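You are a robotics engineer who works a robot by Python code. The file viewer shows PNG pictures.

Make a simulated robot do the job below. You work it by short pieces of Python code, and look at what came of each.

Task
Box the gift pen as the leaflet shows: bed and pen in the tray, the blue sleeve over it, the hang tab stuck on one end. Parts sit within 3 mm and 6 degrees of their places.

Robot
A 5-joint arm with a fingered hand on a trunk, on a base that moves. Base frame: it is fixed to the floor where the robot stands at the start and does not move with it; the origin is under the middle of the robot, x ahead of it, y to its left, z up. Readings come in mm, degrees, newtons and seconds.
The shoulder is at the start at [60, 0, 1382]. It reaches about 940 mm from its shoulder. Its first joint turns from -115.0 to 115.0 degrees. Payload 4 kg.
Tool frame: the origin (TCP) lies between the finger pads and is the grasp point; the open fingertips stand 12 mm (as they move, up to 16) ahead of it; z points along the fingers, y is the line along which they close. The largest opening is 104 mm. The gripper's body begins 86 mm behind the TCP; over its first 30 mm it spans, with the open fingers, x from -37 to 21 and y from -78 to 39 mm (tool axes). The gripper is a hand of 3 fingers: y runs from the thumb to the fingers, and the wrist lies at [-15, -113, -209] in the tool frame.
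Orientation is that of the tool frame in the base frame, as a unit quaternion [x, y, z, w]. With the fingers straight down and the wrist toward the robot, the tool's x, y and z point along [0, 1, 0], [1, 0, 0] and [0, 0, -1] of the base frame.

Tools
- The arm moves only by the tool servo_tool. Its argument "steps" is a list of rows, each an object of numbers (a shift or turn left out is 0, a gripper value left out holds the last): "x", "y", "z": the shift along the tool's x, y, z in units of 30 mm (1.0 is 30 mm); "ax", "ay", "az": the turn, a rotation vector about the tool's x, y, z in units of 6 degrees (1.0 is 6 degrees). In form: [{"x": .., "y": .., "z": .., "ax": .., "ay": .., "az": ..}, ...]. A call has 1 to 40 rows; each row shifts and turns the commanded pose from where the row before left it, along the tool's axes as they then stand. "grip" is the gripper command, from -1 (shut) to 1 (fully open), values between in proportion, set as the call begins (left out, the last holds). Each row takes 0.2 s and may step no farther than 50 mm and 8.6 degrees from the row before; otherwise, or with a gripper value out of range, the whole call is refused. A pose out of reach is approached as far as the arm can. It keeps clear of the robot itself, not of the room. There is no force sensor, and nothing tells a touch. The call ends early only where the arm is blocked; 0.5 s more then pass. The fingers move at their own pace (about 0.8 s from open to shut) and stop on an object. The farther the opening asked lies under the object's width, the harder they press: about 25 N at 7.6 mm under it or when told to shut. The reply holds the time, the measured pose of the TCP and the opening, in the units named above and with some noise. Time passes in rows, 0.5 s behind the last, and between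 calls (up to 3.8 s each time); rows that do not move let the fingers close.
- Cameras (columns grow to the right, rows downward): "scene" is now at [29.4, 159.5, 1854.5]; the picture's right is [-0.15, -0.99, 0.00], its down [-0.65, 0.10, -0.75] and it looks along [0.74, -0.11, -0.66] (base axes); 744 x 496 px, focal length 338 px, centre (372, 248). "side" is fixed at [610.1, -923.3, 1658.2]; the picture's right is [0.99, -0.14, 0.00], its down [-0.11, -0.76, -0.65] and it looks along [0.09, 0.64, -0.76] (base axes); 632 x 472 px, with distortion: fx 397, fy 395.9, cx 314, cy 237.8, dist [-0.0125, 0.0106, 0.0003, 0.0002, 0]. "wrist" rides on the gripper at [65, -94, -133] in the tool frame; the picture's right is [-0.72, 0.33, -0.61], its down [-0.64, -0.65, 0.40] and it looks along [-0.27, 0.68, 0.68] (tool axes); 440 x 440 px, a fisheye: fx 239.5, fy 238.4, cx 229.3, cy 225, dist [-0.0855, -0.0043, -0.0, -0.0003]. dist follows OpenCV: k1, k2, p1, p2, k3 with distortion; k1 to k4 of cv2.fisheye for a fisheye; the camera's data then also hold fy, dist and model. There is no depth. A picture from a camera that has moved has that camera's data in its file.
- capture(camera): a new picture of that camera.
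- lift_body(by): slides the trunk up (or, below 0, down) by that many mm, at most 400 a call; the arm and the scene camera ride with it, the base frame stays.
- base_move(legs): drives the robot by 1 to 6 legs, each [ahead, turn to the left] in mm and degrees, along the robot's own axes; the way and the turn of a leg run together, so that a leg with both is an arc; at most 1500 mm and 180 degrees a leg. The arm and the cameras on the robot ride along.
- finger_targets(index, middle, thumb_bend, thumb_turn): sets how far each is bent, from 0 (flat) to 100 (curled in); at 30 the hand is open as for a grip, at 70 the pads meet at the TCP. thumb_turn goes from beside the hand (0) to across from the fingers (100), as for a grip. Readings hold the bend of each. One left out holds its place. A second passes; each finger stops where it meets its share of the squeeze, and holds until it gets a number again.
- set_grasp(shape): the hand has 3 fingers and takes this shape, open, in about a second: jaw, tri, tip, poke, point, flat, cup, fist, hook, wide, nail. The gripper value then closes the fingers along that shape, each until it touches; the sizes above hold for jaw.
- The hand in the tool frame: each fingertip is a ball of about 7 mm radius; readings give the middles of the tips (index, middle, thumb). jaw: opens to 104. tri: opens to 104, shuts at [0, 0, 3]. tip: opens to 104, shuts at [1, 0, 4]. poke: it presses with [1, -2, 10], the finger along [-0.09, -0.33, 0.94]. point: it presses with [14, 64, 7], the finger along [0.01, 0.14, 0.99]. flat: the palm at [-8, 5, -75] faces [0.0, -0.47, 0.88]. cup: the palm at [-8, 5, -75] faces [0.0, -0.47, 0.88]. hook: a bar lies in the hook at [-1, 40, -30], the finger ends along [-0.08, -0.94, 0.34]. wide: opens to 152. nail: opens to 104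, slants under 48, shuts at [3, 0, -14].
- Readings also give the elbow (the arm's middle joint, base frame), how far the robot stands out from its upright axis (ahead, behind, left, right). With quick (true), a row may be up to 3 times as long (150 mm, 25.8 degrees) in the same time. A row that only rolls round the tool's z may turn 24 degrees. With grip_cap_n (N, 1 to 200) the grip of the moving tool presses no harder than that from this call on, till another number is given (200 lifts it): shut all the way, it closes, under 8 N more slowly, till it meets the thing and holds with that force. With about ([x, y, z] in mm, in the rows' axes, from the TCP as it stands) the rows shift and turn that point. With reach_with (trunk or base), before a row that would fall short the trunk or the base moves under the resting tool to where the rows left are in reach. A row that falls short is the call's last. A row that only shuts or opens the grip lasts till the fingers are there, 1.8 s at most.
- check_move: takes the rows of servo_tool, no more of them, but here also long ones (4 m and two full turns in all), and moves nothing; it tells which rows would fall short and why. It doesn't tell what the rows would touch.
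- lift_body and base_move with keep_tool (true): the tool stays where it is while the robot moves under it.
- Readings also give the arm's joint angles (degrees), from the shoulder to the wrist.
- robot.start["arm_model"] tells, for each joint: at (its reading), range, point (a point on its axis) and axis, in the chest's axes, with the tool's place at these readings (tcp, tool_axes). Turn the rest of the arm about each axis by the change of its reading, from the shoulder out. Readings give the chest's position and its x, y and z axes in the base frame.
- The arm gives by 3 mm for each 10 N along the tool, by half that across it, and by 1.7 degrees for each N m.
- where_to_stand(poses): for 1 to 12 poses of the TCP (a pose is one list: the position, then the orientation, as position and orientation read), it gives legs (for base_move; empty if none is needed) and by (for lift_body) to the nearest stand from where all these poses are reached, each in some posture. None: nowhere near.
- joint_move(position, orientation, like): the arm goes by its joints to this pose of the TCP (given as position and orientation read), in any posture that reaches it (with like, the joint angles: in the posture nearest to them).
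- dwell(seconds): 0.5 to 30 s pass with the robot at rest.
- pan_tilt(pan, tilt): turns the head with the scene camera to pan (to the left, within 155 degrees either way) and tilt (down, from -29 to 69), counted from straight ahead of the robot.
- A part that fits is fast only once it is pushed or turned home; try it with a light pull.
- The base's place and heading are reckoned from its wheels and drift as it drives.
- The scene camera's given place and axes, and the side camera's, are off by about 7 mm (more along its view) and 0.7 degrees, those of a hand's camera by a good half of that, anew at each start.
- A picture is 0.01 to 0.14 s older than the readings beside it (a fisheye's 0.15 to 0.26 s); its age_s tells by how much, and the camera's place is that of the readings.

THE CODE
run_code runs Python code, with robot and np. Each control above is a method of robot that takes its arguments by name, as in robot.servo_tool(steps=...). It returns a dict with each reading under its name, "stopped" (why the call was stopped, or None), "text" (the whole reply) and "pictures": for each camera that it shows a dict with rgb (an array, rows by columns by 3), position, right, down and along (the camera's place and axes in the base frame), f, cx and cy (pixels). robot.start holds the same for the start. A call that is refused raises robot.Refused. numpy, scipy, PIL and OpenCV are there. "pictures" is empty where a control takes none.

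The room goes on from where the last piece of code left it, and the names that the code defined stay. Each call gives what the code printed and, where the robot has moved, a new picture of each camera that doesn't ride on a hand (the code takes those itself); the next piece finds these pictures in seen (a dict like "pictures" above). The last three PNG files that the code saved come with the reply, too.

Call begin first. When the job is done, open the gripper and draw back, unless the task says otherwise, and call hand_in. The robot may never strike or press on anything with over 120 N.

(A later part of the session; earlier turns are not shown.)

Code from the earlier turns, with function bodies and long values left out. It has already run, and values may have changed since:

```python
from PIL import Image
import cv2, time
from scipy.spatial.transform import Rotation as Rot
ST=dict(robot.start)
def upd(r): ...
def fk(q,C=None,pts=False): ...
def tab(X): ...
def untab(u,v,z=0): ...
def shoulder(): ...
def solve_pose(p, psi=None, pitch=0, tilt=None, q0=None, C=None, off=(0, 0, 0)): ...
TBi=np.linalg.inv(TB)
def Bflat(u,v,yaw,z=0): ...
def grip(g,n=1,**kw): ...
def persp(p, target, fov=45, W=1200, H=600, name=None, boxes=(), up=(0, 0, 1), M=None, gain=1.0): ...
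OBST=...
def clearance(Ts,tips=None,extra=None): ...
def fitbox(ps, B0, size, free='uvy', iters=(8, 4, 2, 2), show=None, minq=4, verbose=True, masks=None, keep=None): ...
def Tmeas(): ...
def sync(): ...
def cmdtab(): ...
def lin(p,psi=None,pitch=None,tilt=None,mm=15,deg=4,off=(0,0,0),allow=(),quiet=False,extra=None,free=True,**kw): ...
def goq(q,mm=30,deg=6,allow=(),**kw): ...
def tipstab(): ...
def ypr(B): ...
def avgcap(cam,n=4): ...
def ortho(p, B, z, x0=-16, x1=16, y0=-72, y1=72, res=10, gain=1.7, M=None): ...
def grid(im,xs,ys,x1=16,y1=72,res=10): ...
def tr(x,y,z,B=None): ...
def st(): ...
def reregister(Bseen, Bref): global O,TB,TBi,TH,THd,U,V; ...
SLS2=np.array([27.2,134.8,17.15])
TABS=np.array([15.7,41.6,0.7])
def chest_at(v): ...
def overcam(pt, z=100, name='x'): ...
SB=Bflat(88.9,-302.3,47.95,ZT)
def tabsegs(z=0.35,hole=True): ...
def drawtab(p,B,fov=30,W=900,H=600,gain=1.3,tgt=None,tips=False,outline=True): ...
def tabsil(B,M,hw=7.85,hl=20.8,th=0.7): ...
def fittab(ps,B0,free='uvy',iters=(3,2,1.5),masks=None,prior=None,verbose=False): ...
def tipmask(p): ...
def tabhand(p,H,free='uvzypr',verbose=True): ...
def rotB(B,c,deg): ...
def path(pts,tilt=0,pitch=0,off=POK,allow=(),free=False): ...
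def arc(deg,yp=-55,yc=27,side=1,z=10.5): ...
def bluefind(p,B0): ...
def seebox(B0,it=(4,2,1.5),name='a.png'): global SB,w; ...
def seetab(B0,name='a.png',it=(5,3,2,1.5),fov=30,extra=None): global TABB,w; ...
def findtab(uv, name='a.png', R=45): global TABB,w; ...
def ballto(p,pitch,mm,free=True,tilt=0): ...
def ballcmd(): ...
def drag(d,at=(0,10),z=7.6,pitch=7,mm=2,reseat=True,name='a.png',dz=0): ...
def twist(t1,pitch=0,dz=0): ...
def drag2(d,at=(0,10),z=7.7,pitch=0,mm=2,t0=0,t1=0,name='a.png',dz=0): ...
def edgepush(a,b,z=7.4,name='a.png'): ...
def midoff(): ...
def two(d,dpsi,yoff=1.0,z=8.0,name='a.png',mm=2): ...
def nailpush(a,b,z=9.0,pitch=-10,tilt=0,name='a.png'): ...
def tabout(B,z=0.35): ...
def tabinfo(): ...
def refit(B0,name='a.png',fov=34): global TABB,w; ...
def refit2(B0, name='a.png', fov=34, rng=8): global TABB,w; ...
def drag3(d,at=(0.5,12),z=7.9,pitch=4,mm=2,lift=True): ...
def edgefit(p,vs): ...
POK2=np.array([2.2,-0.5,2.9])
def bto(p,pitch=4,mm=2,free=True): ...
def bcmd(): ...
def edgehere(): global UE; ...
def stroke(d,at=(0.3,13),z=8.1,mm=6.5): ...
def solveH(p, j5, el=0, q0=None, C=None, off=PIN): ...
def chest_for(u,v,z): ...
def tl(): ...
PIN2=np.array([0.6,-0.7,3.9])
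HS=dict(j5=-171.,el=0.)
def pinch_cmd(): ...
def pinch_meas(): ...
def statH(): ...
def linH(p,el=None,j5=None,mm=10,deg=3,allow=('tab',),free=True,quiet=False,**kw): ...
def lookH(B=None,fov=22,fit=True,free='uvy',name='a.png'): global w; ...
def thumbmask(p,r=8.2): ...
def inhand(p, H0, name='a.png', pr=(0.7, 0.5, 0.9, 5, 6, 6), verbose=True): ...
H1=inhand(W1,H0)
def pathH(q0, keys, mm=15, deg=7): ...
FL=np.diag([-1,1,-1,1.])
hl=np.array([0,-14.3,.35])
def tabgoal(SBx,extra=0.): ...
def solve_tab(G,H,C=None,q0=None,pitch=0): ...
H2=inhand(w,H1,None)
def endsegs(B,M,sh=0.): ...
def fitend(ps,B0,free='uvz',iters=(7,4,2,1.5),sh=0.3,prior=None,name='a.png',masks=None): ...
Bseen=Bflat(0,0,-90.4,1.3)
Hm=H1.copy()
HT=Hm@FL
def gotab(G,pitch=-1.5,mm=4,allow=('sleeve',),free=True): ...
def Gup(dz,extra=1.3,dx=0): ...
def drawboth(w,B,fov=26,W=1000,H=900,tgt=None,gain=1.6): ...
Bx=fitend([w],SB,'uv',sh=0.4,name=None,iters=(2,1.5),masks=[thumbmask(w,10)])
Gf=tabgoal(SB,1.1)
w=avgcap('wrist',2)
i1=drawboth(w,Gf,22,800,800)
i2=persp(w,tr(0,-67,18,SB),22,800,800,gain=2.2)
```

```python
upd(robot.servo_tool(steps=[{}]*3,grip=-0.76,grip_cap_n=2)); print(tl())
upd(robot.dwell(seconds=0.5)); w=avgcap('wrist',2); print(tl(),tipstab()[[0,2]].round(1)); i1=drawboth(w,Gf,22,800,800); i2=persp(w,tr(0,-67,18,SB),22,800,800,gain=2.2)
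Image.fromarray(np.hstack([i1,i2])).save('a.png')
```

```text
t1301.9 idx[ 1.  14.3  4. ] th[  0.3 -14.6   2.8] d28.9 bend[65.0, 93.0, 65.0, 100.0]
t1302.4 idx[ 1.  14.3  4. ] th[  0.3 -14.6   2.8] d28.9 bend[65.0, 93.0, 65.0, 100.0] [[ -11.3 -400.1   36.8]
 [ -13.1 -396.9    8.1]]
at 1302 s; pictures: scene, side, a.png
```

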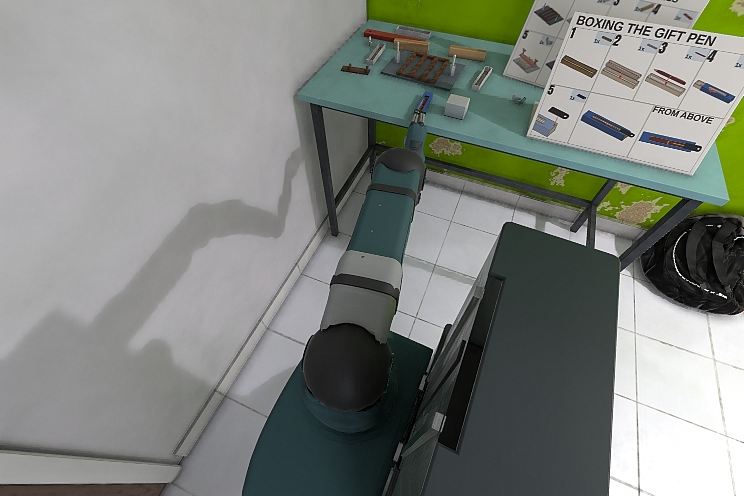

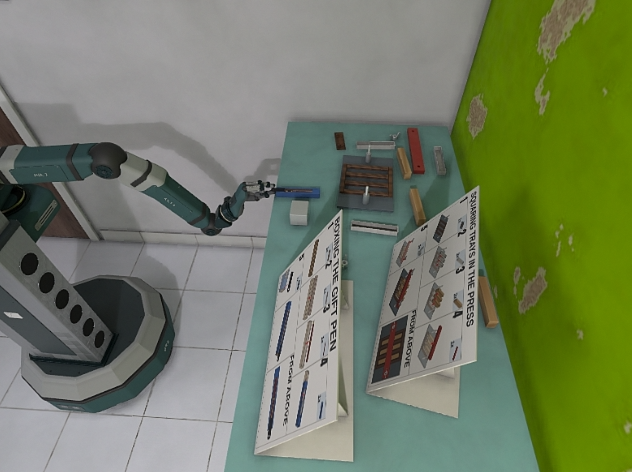

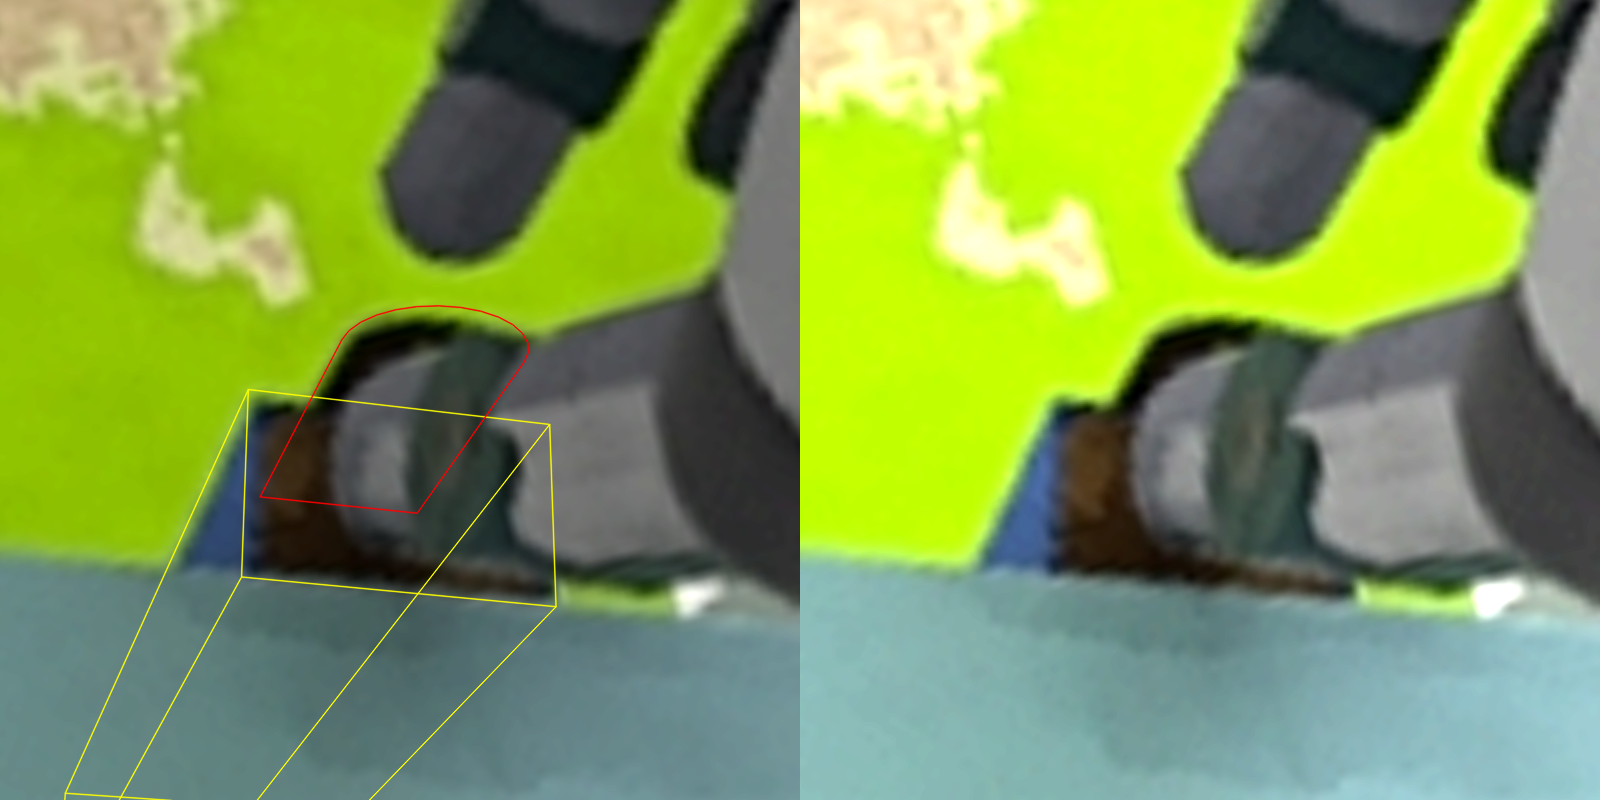

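```python
wA=w
upd(robot.servo_tool(steps=[{}]*3,grip=-0.68,grip_cap_n=2)); print(tl())
upd(robot.dwell(seconds=0.5)); w=avgcap('wrist',2); print(tl(),tipstab()[[0,2]].round(1)); i1=drawboth(wA,Gf,16,800,800,gain=2.2); i2=drawboth(w,Gf,16,800,800,gain=2.2)
Image.fromarray(np.hstack([i1,i2])).save('a.png')
```

```text
t1303.4 idx[ 0.7 15.   3.9] th[ -0.2 -16.4   2.6] d31.4 bend[63.0, 93.0, 64.0, 100.0]
t1304.0 idx[ 0.7 15.   3.9] th[ -0.2 -16.4   2.6] d31.4 bend[63.0, 93.0, 64.0, 100.0] [[ -11.3 -400.5   37.4]
 [ -13.2 -397.2    6.2]]
at 1304 s; pictures: scene, side, a.png
```

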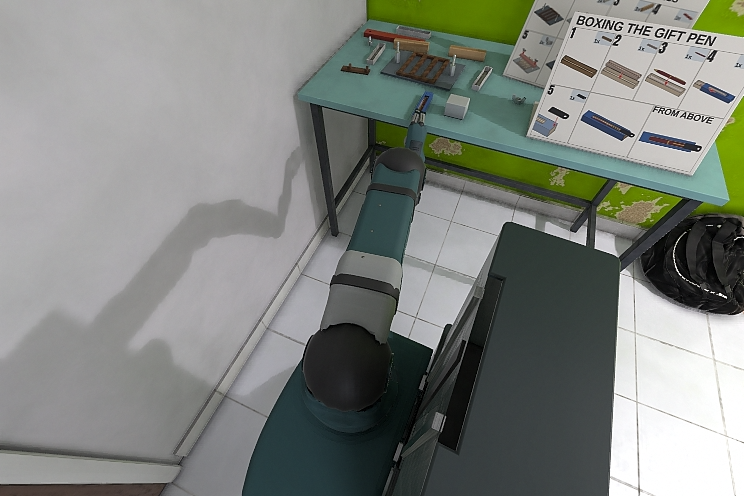

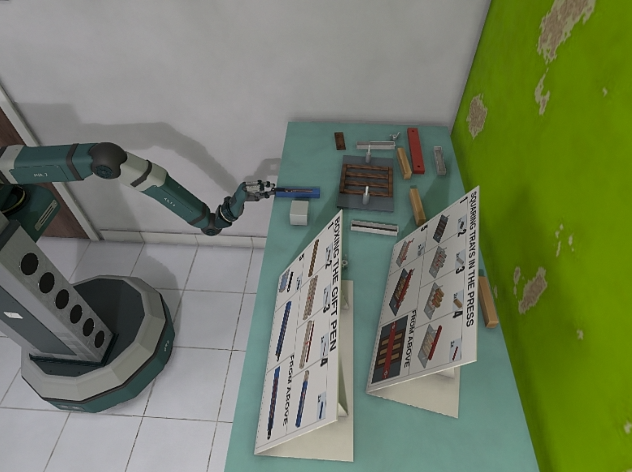

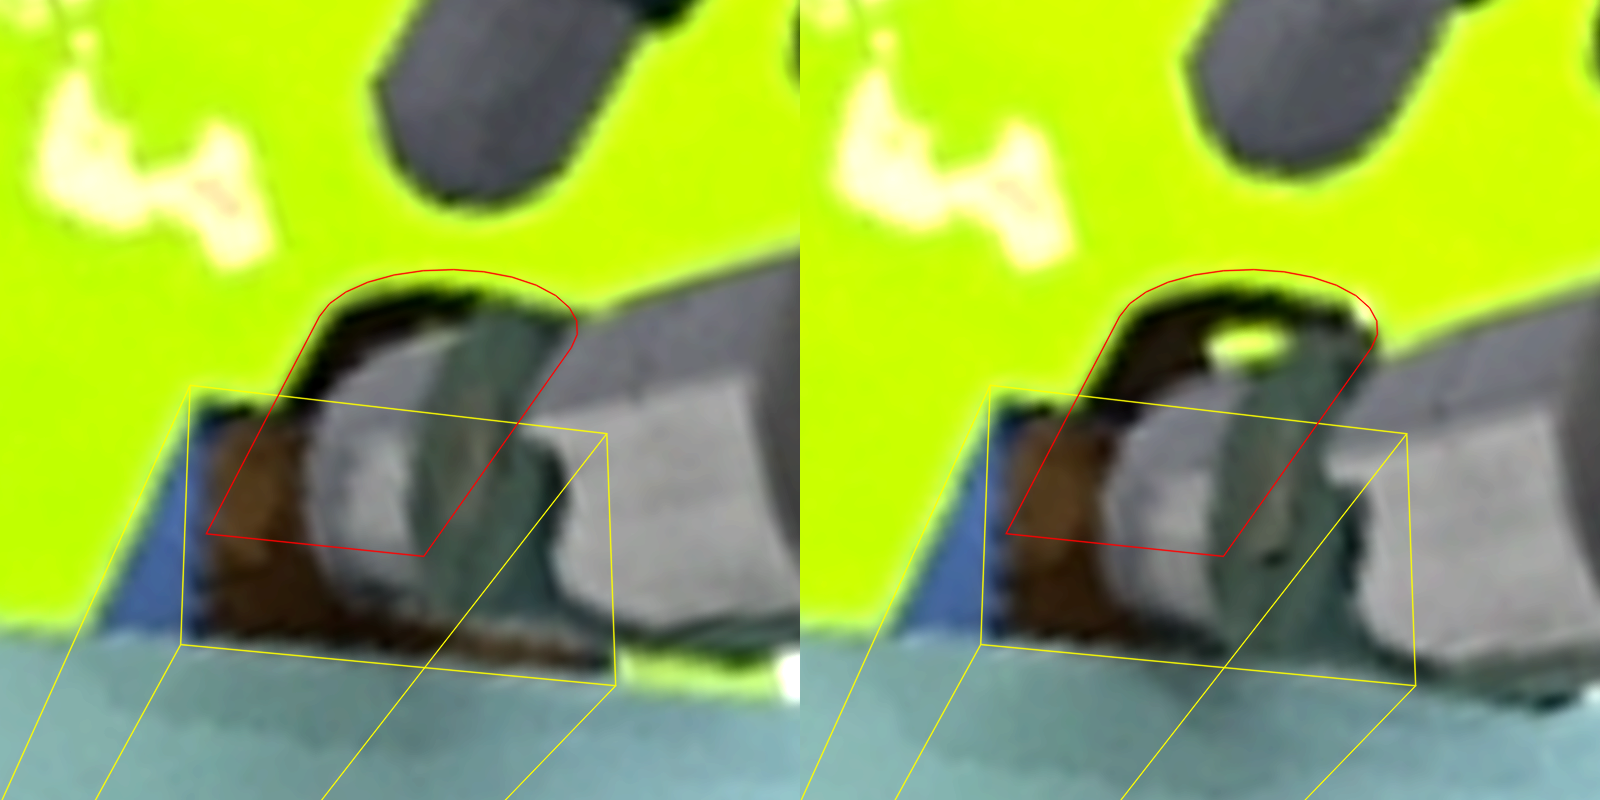

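```python
p=pinch_cmd()
linH(p+[-4,-1,-0.7],mm=1.5,allow=('sleeve','table'),free=False,quiet=True); linH(p+[-20,-5,-2.5],mm=3,allow=('sleeve','table'),quiet=True); linH(p+[-40,-35,5],mm=8,allow=('sleeve','table'))
upd(robot.dwell(seconds=0.5)); w=avgcap('wrist',2)
Bx=fitend([w],SB,'uv',sh=0.4,name=None,iters=(2,1.5))
Image.fromarray(drawboth(w,Gf,18,1000,800,gain=2.0)).save('a.png')
```

```text
t 1307.9 pinch [ -52.9 -433.9   27.5] cmd [ -51.7 -433.2   27.5] az 13.1 el 0.3 roll 8.6 q [  81.1   75.1   81.4 -103.3   10.8]
fit [  67.71 -397.43    0.8 ] ypr [-89.8   0.    0. ]
     [(0, 4, 0.03), (1, 5, 0.03)]
at 1308 s; pictures: scene, side, a.png
```

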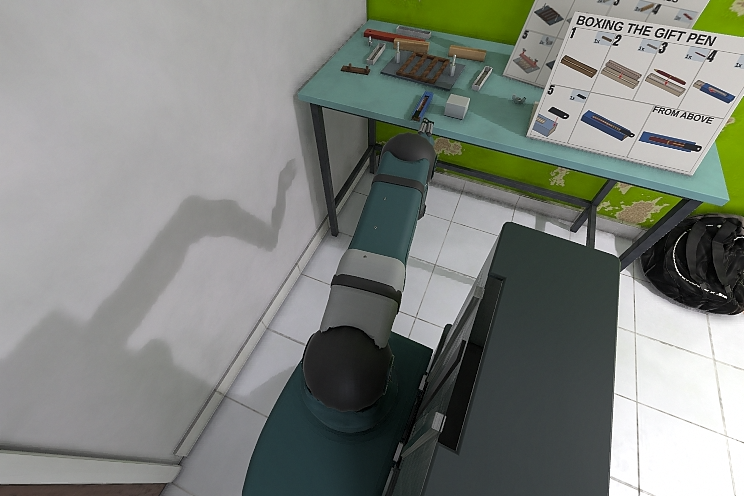

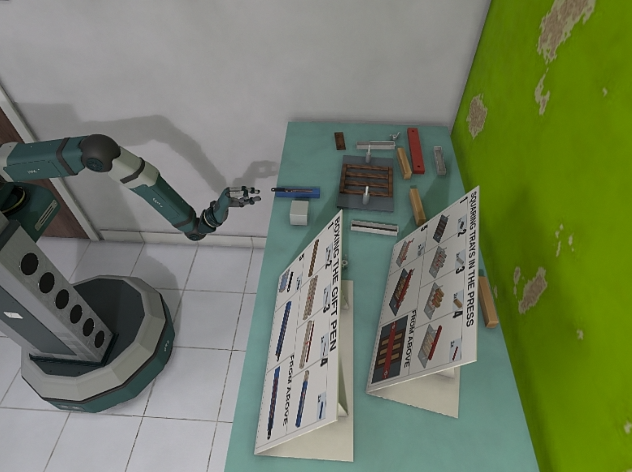

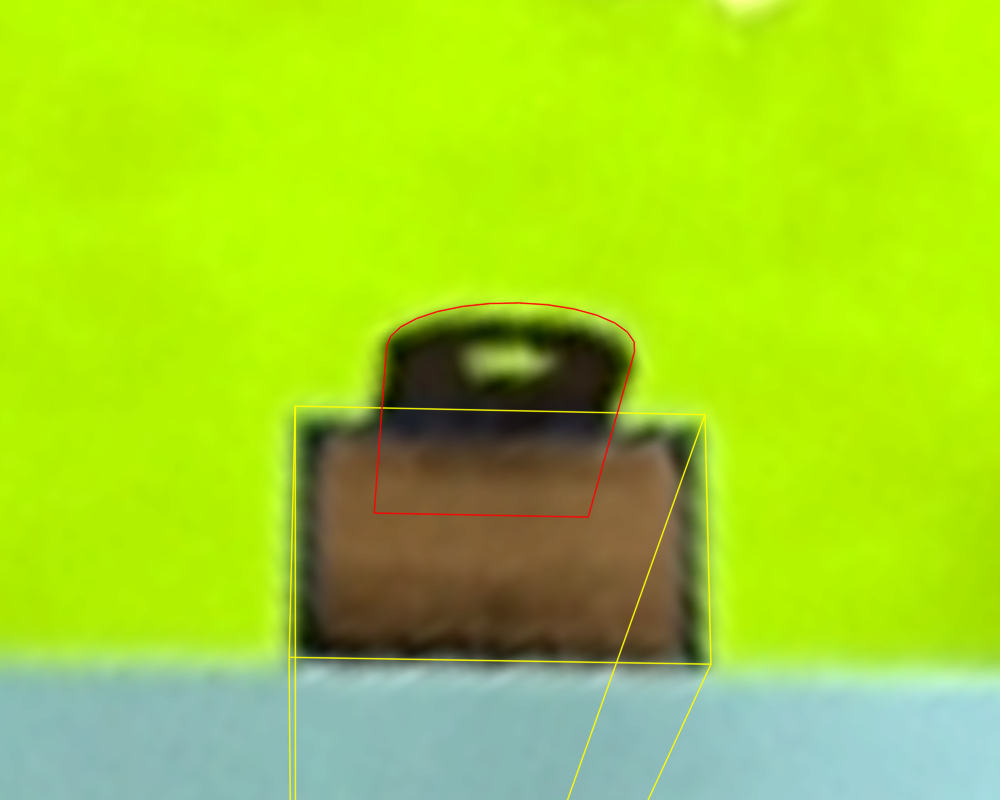

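```python
OBST['tab']=(Gf,TABS)
linH([-110,-440,70],j5=0,el=0,mm=15,allow=())
upd(robot.lift_body(by=120)); sync()
upd(robot.set_grasp(shape='poke')); upd(robot.servo_tool(steps=[{}],grip_cap_n=200)); print(ST['fingertips'],ST['bend'])
q,s,e=solve_pose(untab(-60,-430,110),tilt=0,pitch=-12,off=POK2,q0=[80,45,95,-10,0]); print(q,e); goq(q,mm=25,deg=6)
for pc in (-12,-8,-4,0): print(pc,solve_pose(untab(40,-415,45),tilt=0,pitch=pc,off=POK2))
```

```text
t 1310.0 pinch [-111.3 -439.    69.4] cmd [-110.3 -439.8   69.9] az 7.4 el 0.2 roll 0.2 q [  80.4   64.   100.1 -111.3    0.3]
[[2.0, 0.3, 2.3], [-9.1, -3.2, -47.3], [6.3, -2.3, -40.5]] [71.0, 93.0, 100.0, 100.0]
[80.33 46.61 84.31  0.07 -0.  ] 1.6211186705879035e-12
t 1317.4 tcp [ -59.64 -434.28  113.42] ang [  7.27 -11.73  -0.11] | cmd [ -59.64 -434.28  113.42] q [80.5 46.6 84.   0.7 -0.1] gap 0.0
-12 (array([80.19, 72.11, 45.58, 13.29, -0.01]), np.float64(-1.2049919301819543), np.float64(3.5167360586177574e-13))
-8 (array([80.19, 75.22, 37.6 , 22.16, -0.01]), np.float64(-1.2043822988886963), np.float64(2.1986846378265153e-13))
-4 (array([80.19, 81.24, 24.14, 33.61, -0.01]), np.float64(-1.2036771839735976), np.float64(4.699048753634717e-13))
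0 (array([80.21, 86.71, 12.31, 43.  ,  0.17]), np.float64(-1.3637563066732685), np.float64(8.371188542789657))
at 1317 s; pictures: scene, side
```

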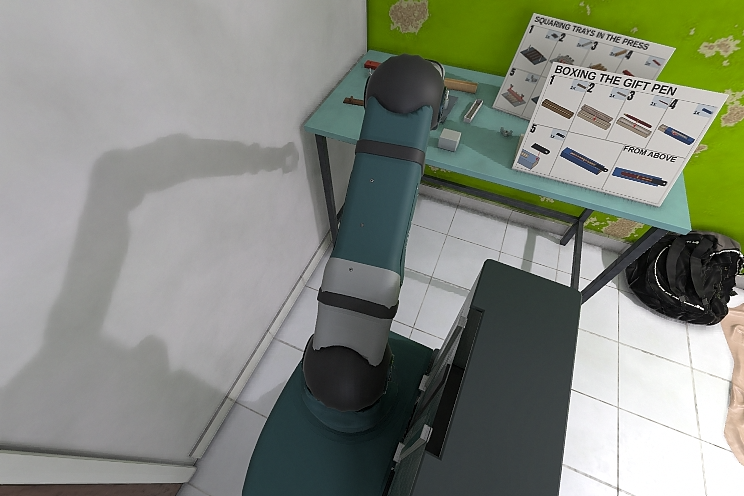

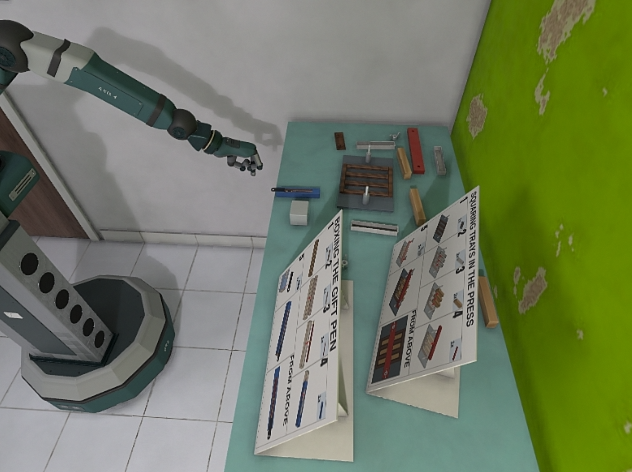

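```python
lin([28,-435,55],tilt=0,pitch=-8,off=POK2,mm=15)
upd(robot.dwell(seconds=0.5)); w=avgcap('wrist',3); WA=w
Bs,_=fitbox([w],SB,SLS2,iters=(4,2,1.5))
Bt=Gf.copy(); Bt[:3,3]+=Bs[:3,3]-SB[:3,3]; Bt=fittab([w],Bt,'uvy',iters=(3,2,1.5),verbose=True)
def relto(Bt,Bs):
    D=np.linalg.inv(Bs)@Bt; print('tab in sleeve: x %.1f, square end y %.1f, yaw %.1f'%(D[0,3],tr(0,20.8,0,D)[1],ypr(D)[0])); return D
relto(Bt,Bs)
im=persp(w,tr(0,-45,17,Bs),40,1200,800,boxes=[(Bs,SLS2)],gain=1.6); c=persp.pj(tabout(Bt)); cv2.polylines(im,[(c*16).astype(np.int32)],False,(255,0,0),1,cv2.LINE_AA,4); Image.fromarray(im).save('a.png')
Image.fromarray(grid(ortho(w,Bs,SLS2[2],-20,20,-95,72,res=10,gain=1.8),[-13.6,0,13.6],[-67.4,-45.1,67.4],x1=20,y1=72)).save('b.png')
```

```text
t 1319.3 tcp [  27.13 -438.16   57.91] ang [ 6.09 -8.01  0.07] | cmd [  27.73 -437.67   57.93] q [81.5 69.2 48.1 17.7  0.1] gap 0.0
fit [  65.89 -396.93    0.8 ] yaw,pitch,roll [-89.53   0.     0.  ] size [ 27.2  134.8   17.15] n 150 med|e| 0.2
fit [   2.73 -396.96   17.95] ypr [-88.16   0.     0.  ]
     [(0, 16, -0.05), (1, 16, 0.03), (2, 3, 0.28), (3, 1, -0.52), (4, 1, -0.29), (5, 1, -0.17), (6, 1, 0.0), (7, 1, 0.18), (8, 1, 0.08), (9, 1, -0.13), (10, 1, -0.41), (11, 1, -0.14)]
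tab in sleeve: x -0.5, square end y -42.4, yaw 1.4
at 1320 s; pictures: scene, side, a.png, b.png
```

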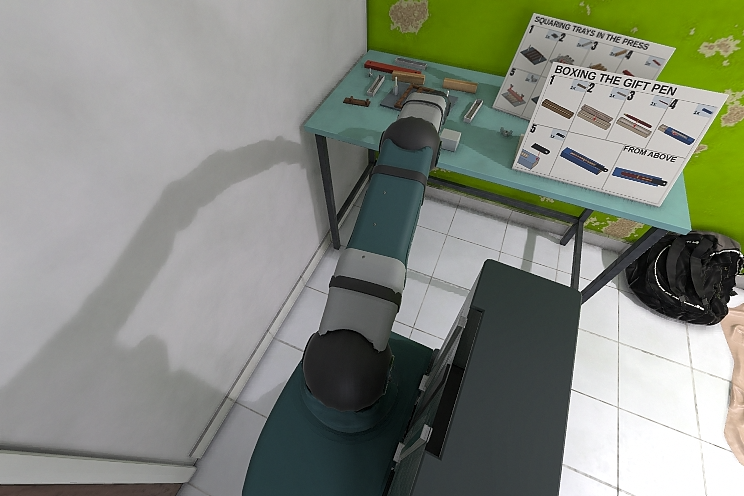

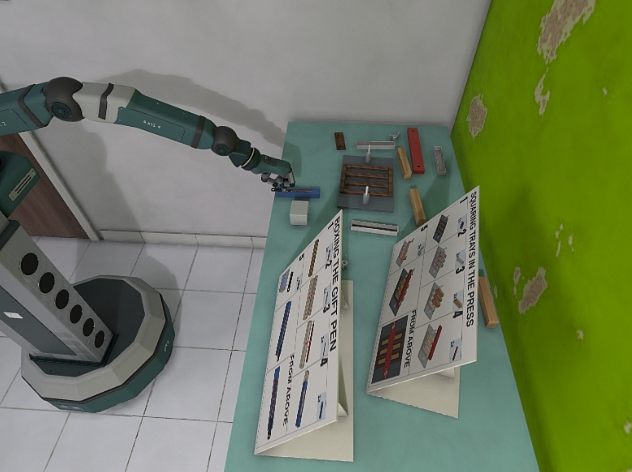

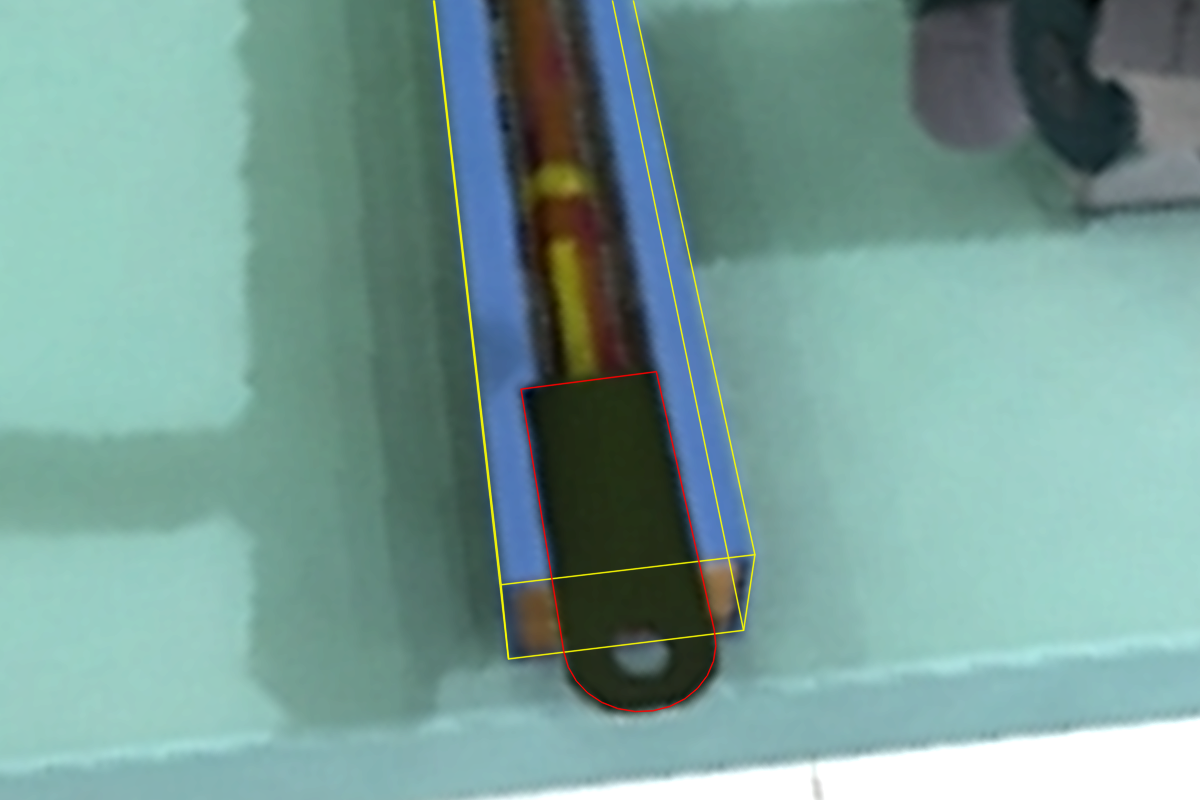

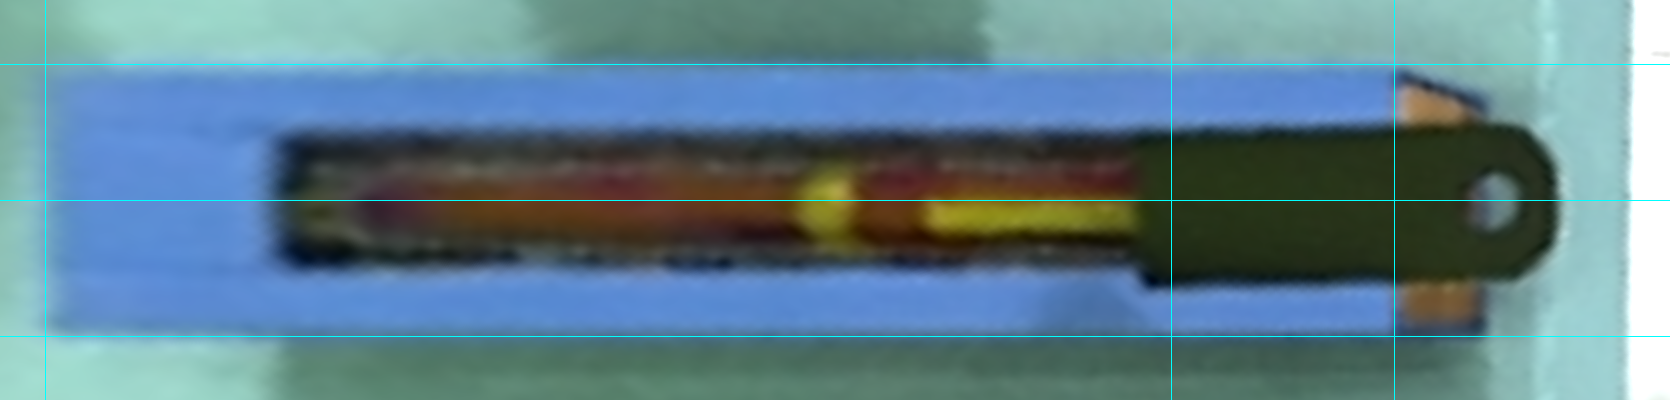

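```python
SB=Bs.copy(); OBST['sleeve']=(SB,SLS2); TABB=Bt.copy(); OBST['tab']=(TABB,TABS)
lin([-110,-440,100],tilt=0,pitch=-14,off=POK2,mm=20)
upd(robot.set_grasp(shape='tip')); grip(-0.4,3)
q,e=solveH([-100,-420,70],-171,0,[80,50,90,-20],off=PIN2); print(q,e); goq(q,mm=25,deg=7); HS.update(j5=-171.,el=0.)
VW=[]
for p in ([-45,-365,75],[-50,-380,18]):
    linH(p,mm=12,allow=()); upd(robot.dwell(seconds=0.5)); VW.append(avgcap('wrist',2))
ims=[]
for p in VW:
    Bs,_=fitbox([p],SB,SLS2,iters=(4,2,1.5)); Bt=Bs@np.linalg.inv(SB)@TABB; Bt=fittab([p],Bt,'uvy',iters=(3,2,1.5)); relto(Bt,Bs); print(Bt[:3,3])
    im=persp(p,tr(0,-60,17,Bs),24,800,800,boxes=[(Bs,SLS2)],gain=1.6); c=persp.pj(tabout(Bt)); cv2.polylines(im,[(c*16).astype(np.int32)],False,(255,0,0),1,cv2.LINE_AA,4); ims.append(im)
Bz,_=fitbox(VW,SB,SLS2,free='uvzy',iters=(4,2,1.5))
Image.fromarray(np.hstack(ims)).save('a.png')
```

```text
t 1321.9 tcp [-109.15 -441.63  100.88] ang [  7.05 -14.35   0.02] | cmd [-109.68 -442.02  102.25] q [ 80.6  40.9  99.3 -11.6   0. ] gap 0.0
gap 29.0 bend [58.0, 93.0, 59.0, 100.0] tips [[-0.3, 22.6, 3.4], [-9.3, -4.2, -47.1], [-0.2, -23.9, 2.2]] 
[  75.8    49.03  105.06  -27.43 -171.  ] 1.8105569075424238e-13
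t 1330.5 tcp [-103.75 -419.2    69.95] ang [ 99.94  83.04 -86.68] | cmd [-103.75 -419.2    69.95] q [  75.8   48.8  105.   -26.7 -171.3] gap 28.9
t 1332.4 pinch [ -44.9 -364.6   76.2] cmd [ -45.  -364.8   75.6] az 9.6 el 0.1 roll -7.5 q [  72.5   54.8   89.9  -18.2 -170.6]
t 1334.3 pinch [ -51.3 -382.2   17.1] cmd [ -50.4 -380.7   17.7] az 8.6 el 0.2 roll -7.2 q [  73.7   61.7   88.6  -23.8 -171. ]
fit [  66.06 -396.04    0.8 ] yaw,pitch,roll [-89.64   0.     0.  ] size [ 27.2  134.8   17.15] n 162 med|e| 0.11
tab in sleeve: x -0.8, square end y -42.6, yaw 0.9
[   2.71 -395.68   17.95]
fit [  65.24 -397.42    0.8 ] yaw,pitch,roll [-89.55   0.     0.  ] size [ 27.2  134.8   17.15] n 162 med|e| 0.15
tab in sleeve: x -1.1, square end y -42.7, yaw 0.6
[   1.76 -396.87   17.95]
fit [  68.09 -395.44   -0.89] yaw,pitch,roll [-89.81   0.     0.  ] size [ 27.2  134.8   17.15] n 320 med|e| 0.21
at 1335 s; pictures: scene, side, a.png
```

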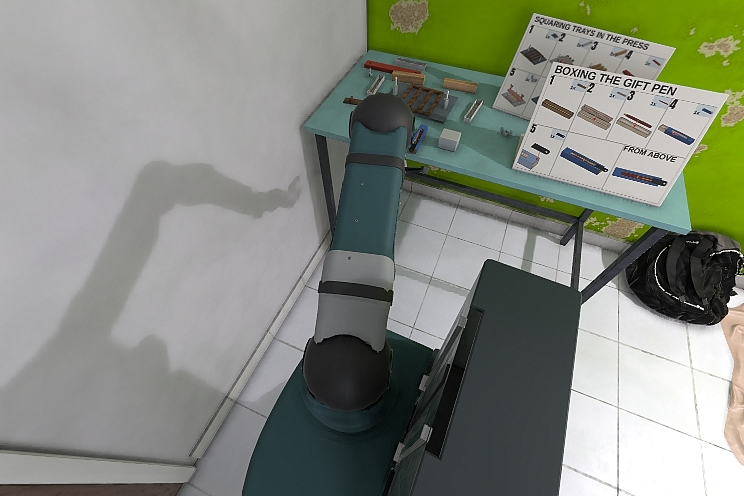

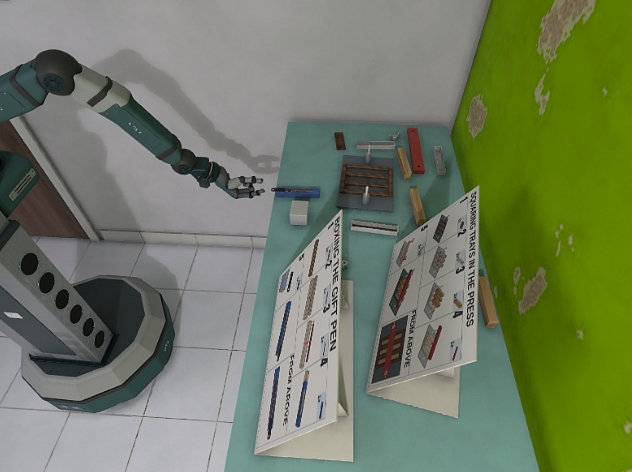

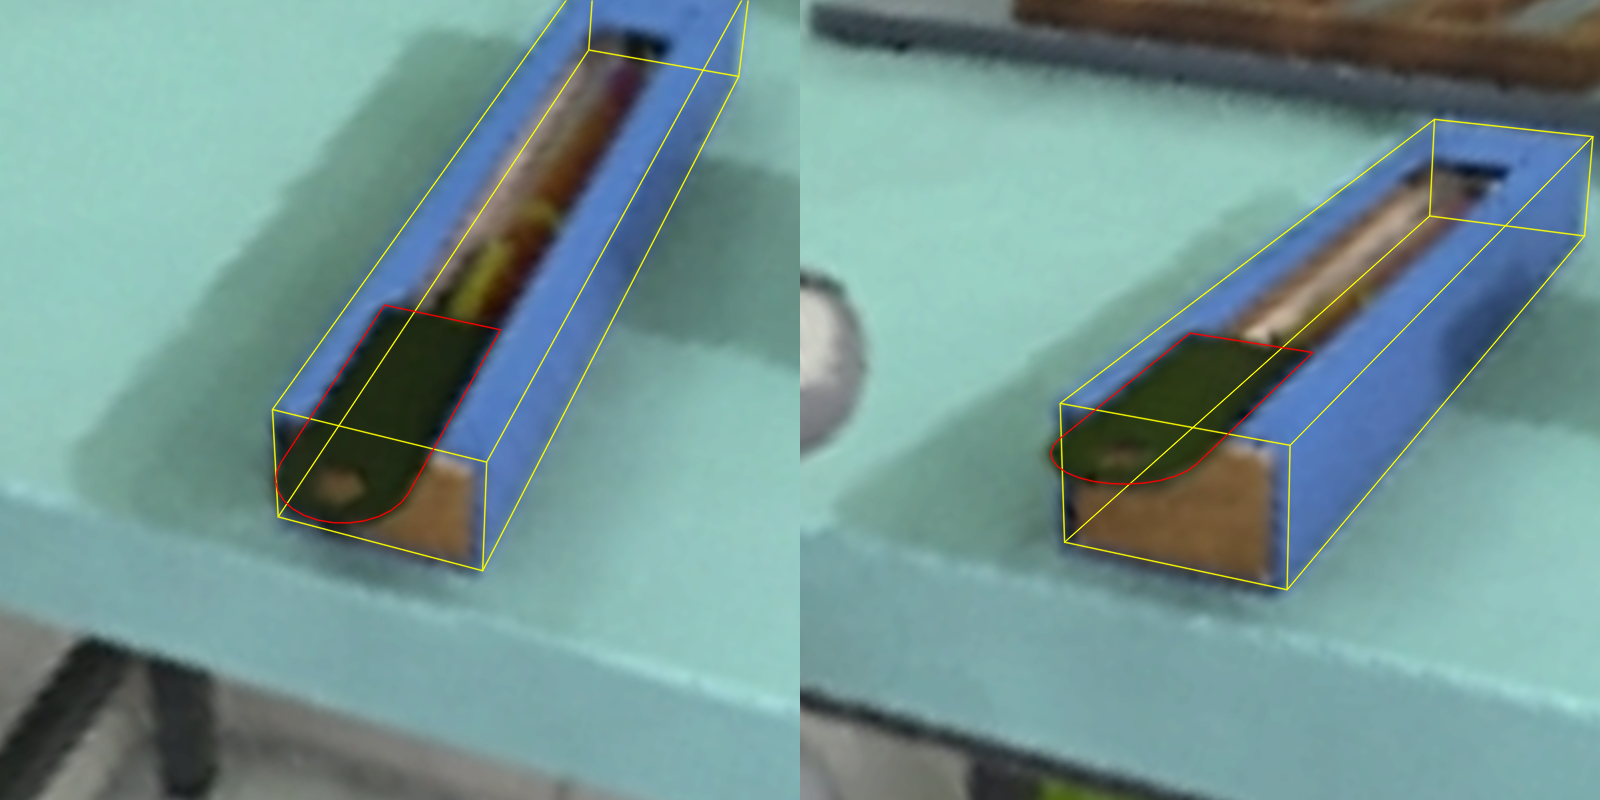

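```python
D0=np.linalg.inv(Bflat(0,0,0,0))@Bflat(-0.8,-42.6-20.8,0.9,SLS2[2])
SB=Bflat(66.5,-396.3,-89.65,0.2); TABB=SB@D0; OBST['sleeve']=(SB,SLS2); OBST['tab']=(TABB,TABS); HOLE=tr(0,-14.3,0,TABB); print(HOLE)
grip(-0.25,3); IDX=np.array(ST['fingertips'][0])*[0,1,0]+[0.3,0,3.7]
def idxto(p,mm=2,free=True):
    R=cmdtab()[:3,:3]; linH(np.array(p)-R@(IDX-PIN2),mm=mm,allow=('tab','table','sleeve'),free=free,quiet=True); T=TBi@Tmeas(); print('index',(T[:3,3]+T[:3,:3]@IDX).round(1))
def idxcmd():
    T=cmdtab(); return T[:3,3]+T[:3,:3]@IDX
def seetab(name='a.png',free='uvy',pitch=0):
    global w
    upd(robot.dwell(seconds=0.5)); w=avgcap('wrist',3); mk=tipmask(w)
    Bs,_=fitbox([w],SB,SLS2,iters=(3,2,1.5),verbose=False); Bt=Bs@np.linalg.inv(SB)@TABB; Bt=fittab([w],Bt,free,iters=(3,2,1.5),masks=[thumbmask(w)]); print('sleeve',Bs[:3,3].round(1),ypr(Bs)[0].round(1),end=' '); D=relto(Bt,Bs)
    im=persp(w,tr(0,-64,15,Bs),20,800,800,boxes=[(Bs,SLS2)],gain=1.6); c=persp.pj(tabout(Bt)); cv2.polylines(im,[(c*16).astype(np.int32)],False,(255,0,0),1,cv2.LINE_AA,4)
    Image.fromarray(np.hstack([im,persp(w,tr(0,-64,15,Bs),20,800,800,gain=1.6)])).save(name); return Bs,Bt
idxto([-40,-399,2],8); idxto([-24,-397,4],4); idxto([-16,-396.3,6.5]); idxto([-12,HOLE[1],8.6],1.5)
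Bs,Bt=seetab()
```

```text
[ -11.2  -396.2    17.35]
gap 35.3 bend [55.0, 93.0, 56.0, 100.0] tips [[-0.3, 25.9, 4.4], [-8.0, -2.3, -47.4], [-0.1, -27.6, 3.1]] 
index [ -39.8 -398.8    2.3]
index [ -23.2 -398.     4. ]
index [ -15.5 -396.6    6.4]
index [ -11.8 -396.2    7.7]
sleeve [  65.7 -396.2    0.2] -89.5 tab in sleeve: x -0.9, square end y -42.2, yaw 0.8
at 1341 s; pictures: scene, side, a.png
```

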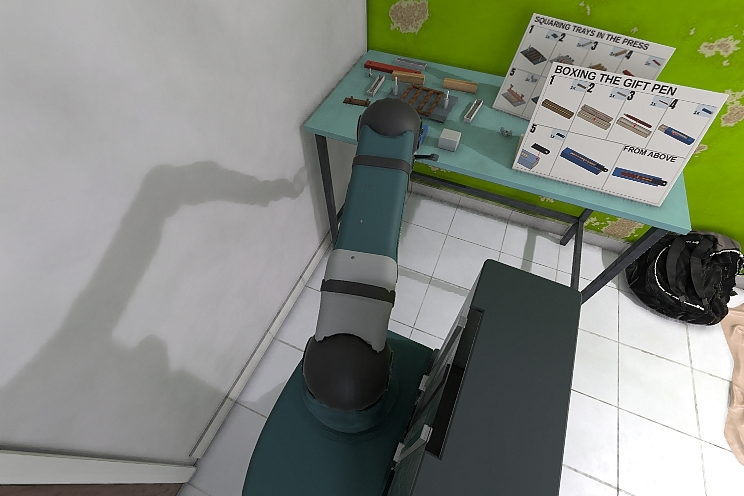

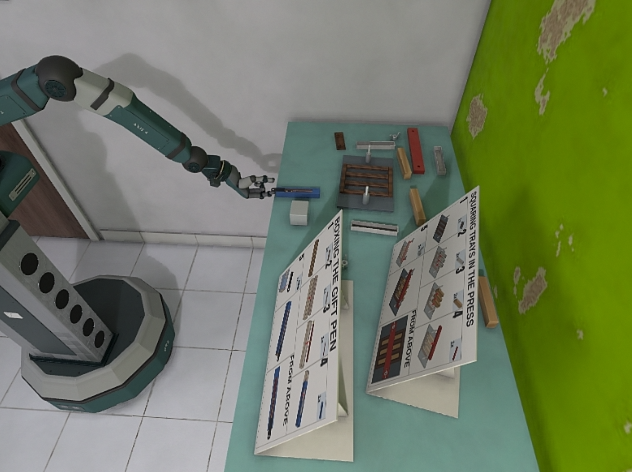

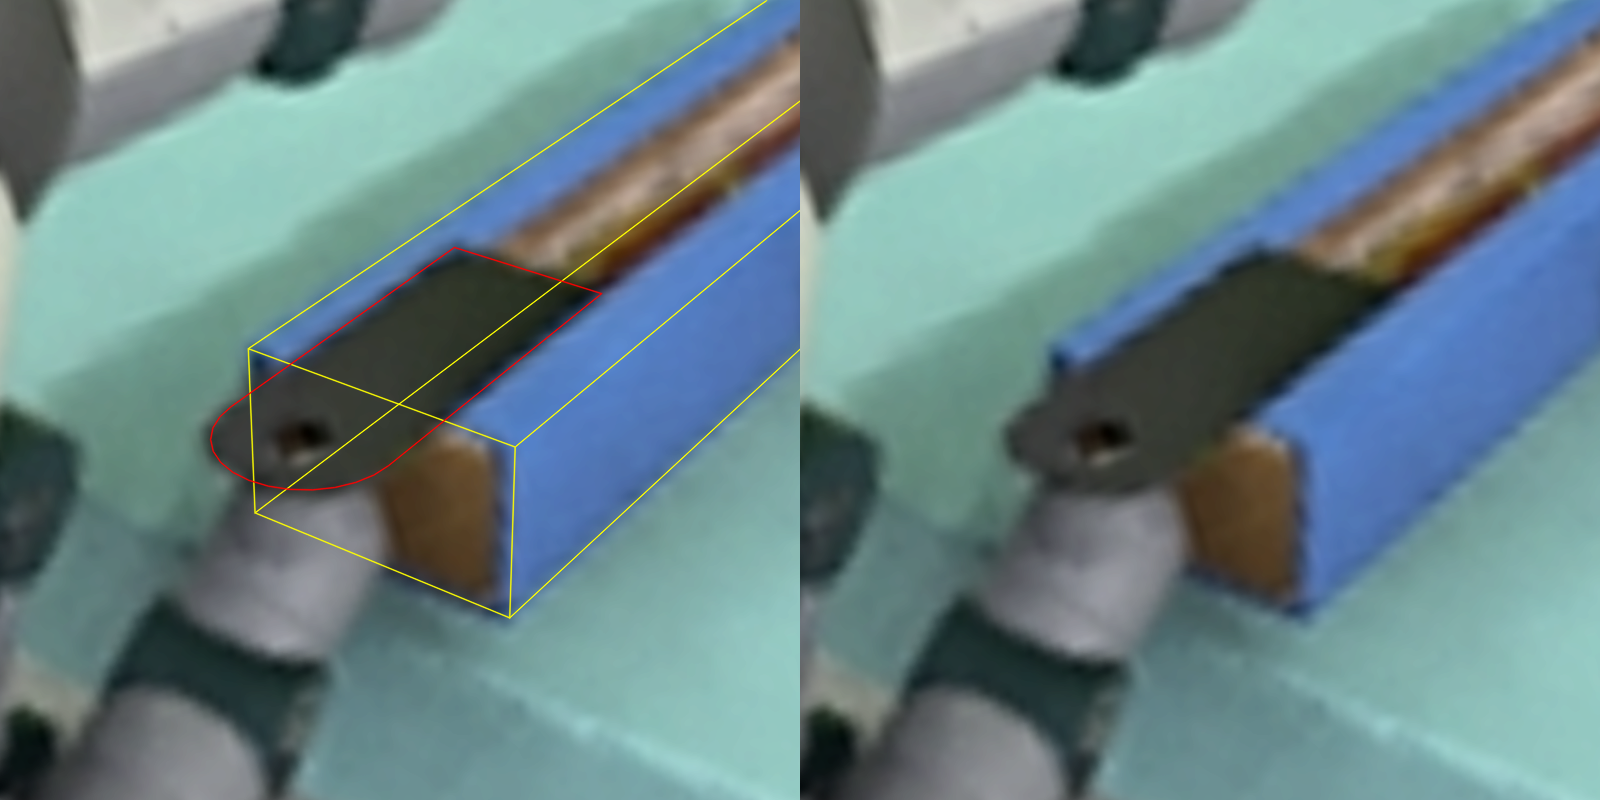

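```python
print(idxcmd())
idxto(idxcmd()+[0,0,3.3],1,False)
Bs,Bt=seetab(free='uvyp'); print(ypr(Bt))
```

```text
[ -11.96 -396.18    8.43]
index [ -11.2 -396.3   10.9]
sleeve [  65.9 -396.5    0.2] -89.5 tab in sleeve: x -1.1, square end y -42.0, yaw 0.3
[-89.21  -0.05   0.  ]
at 1343 s; pictures: scene, side, a.png
```

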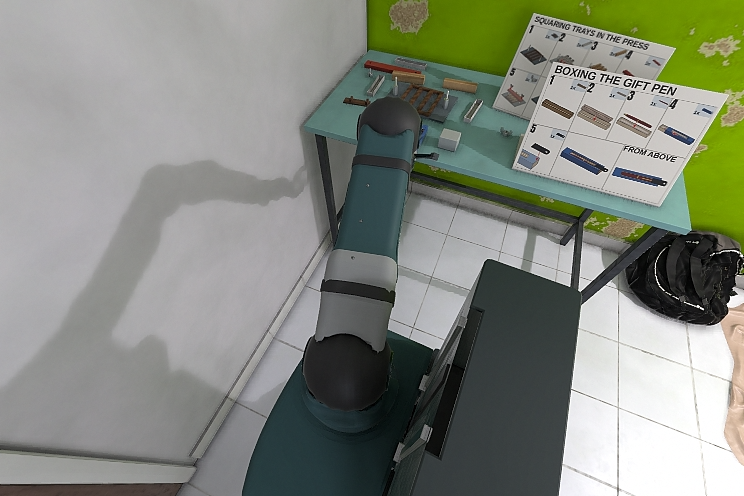

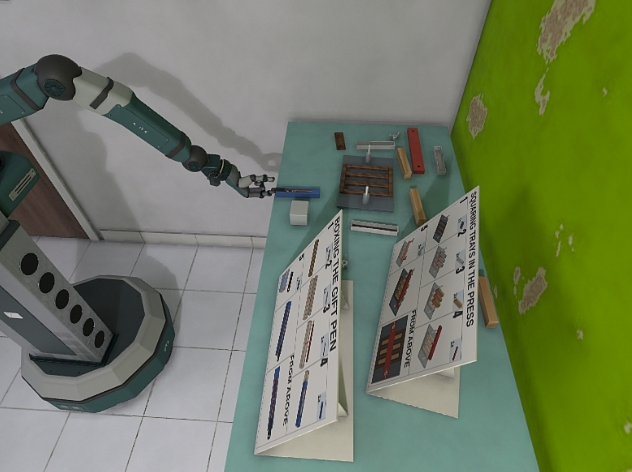

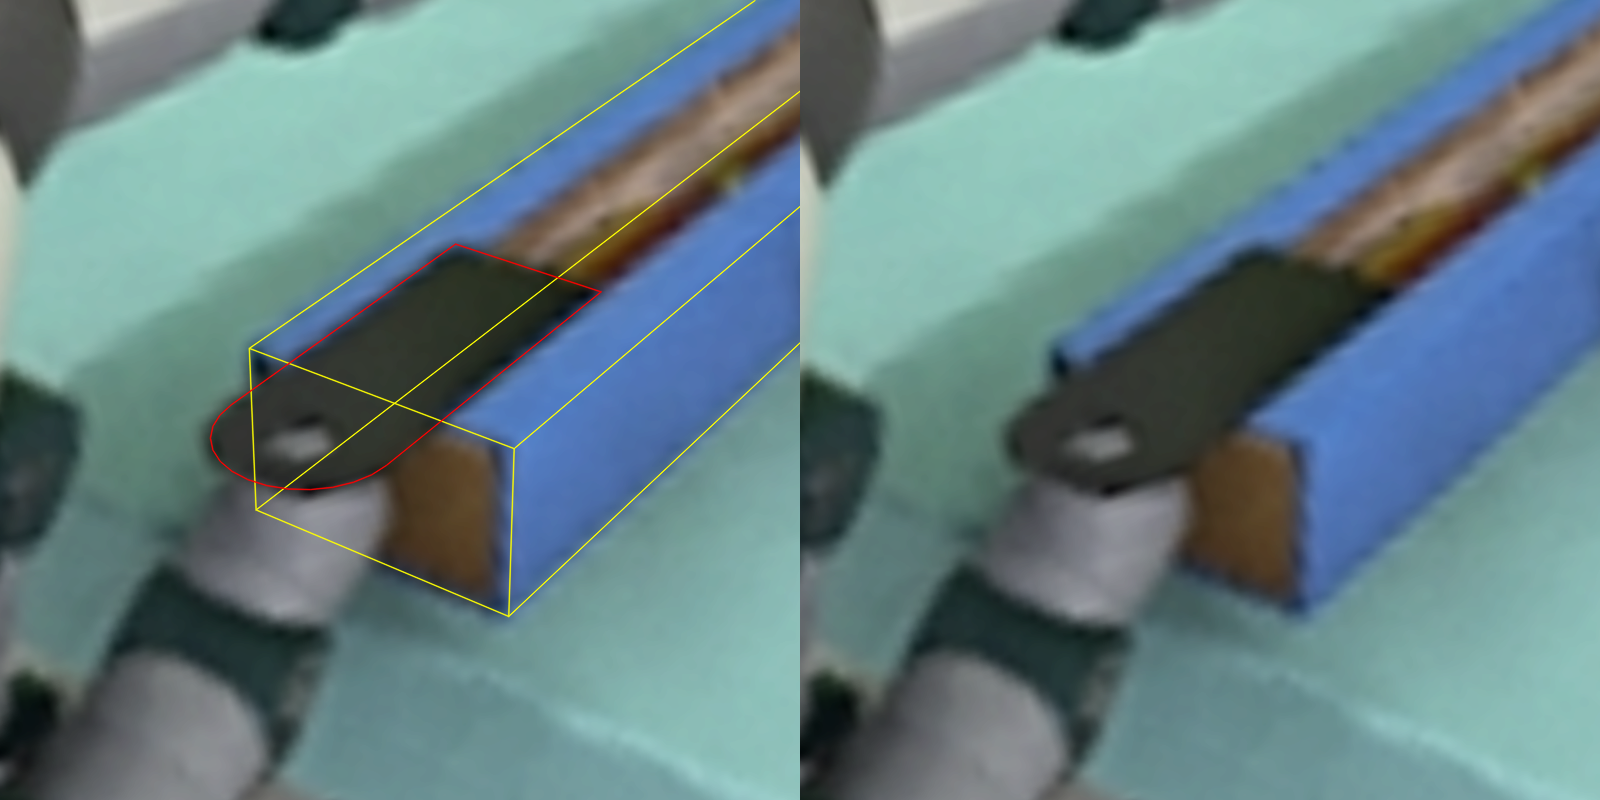

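```python
idxto(idxcmd()+[0,0,1.8],1,False)
Bs,Bt=seetab(free='uvyp'); print(ypr(Bt))
```

```text
index [ -11.8 -395.4   13. ]
sleeve [  66.3 -396.5    0.2] -89.6 tab in sleeve: x -2.6, square end y -41.5, yaw -0.9
[-90.5   -2.88   0.  ]
at 1345 s; pictures: scene, side, a.png
```

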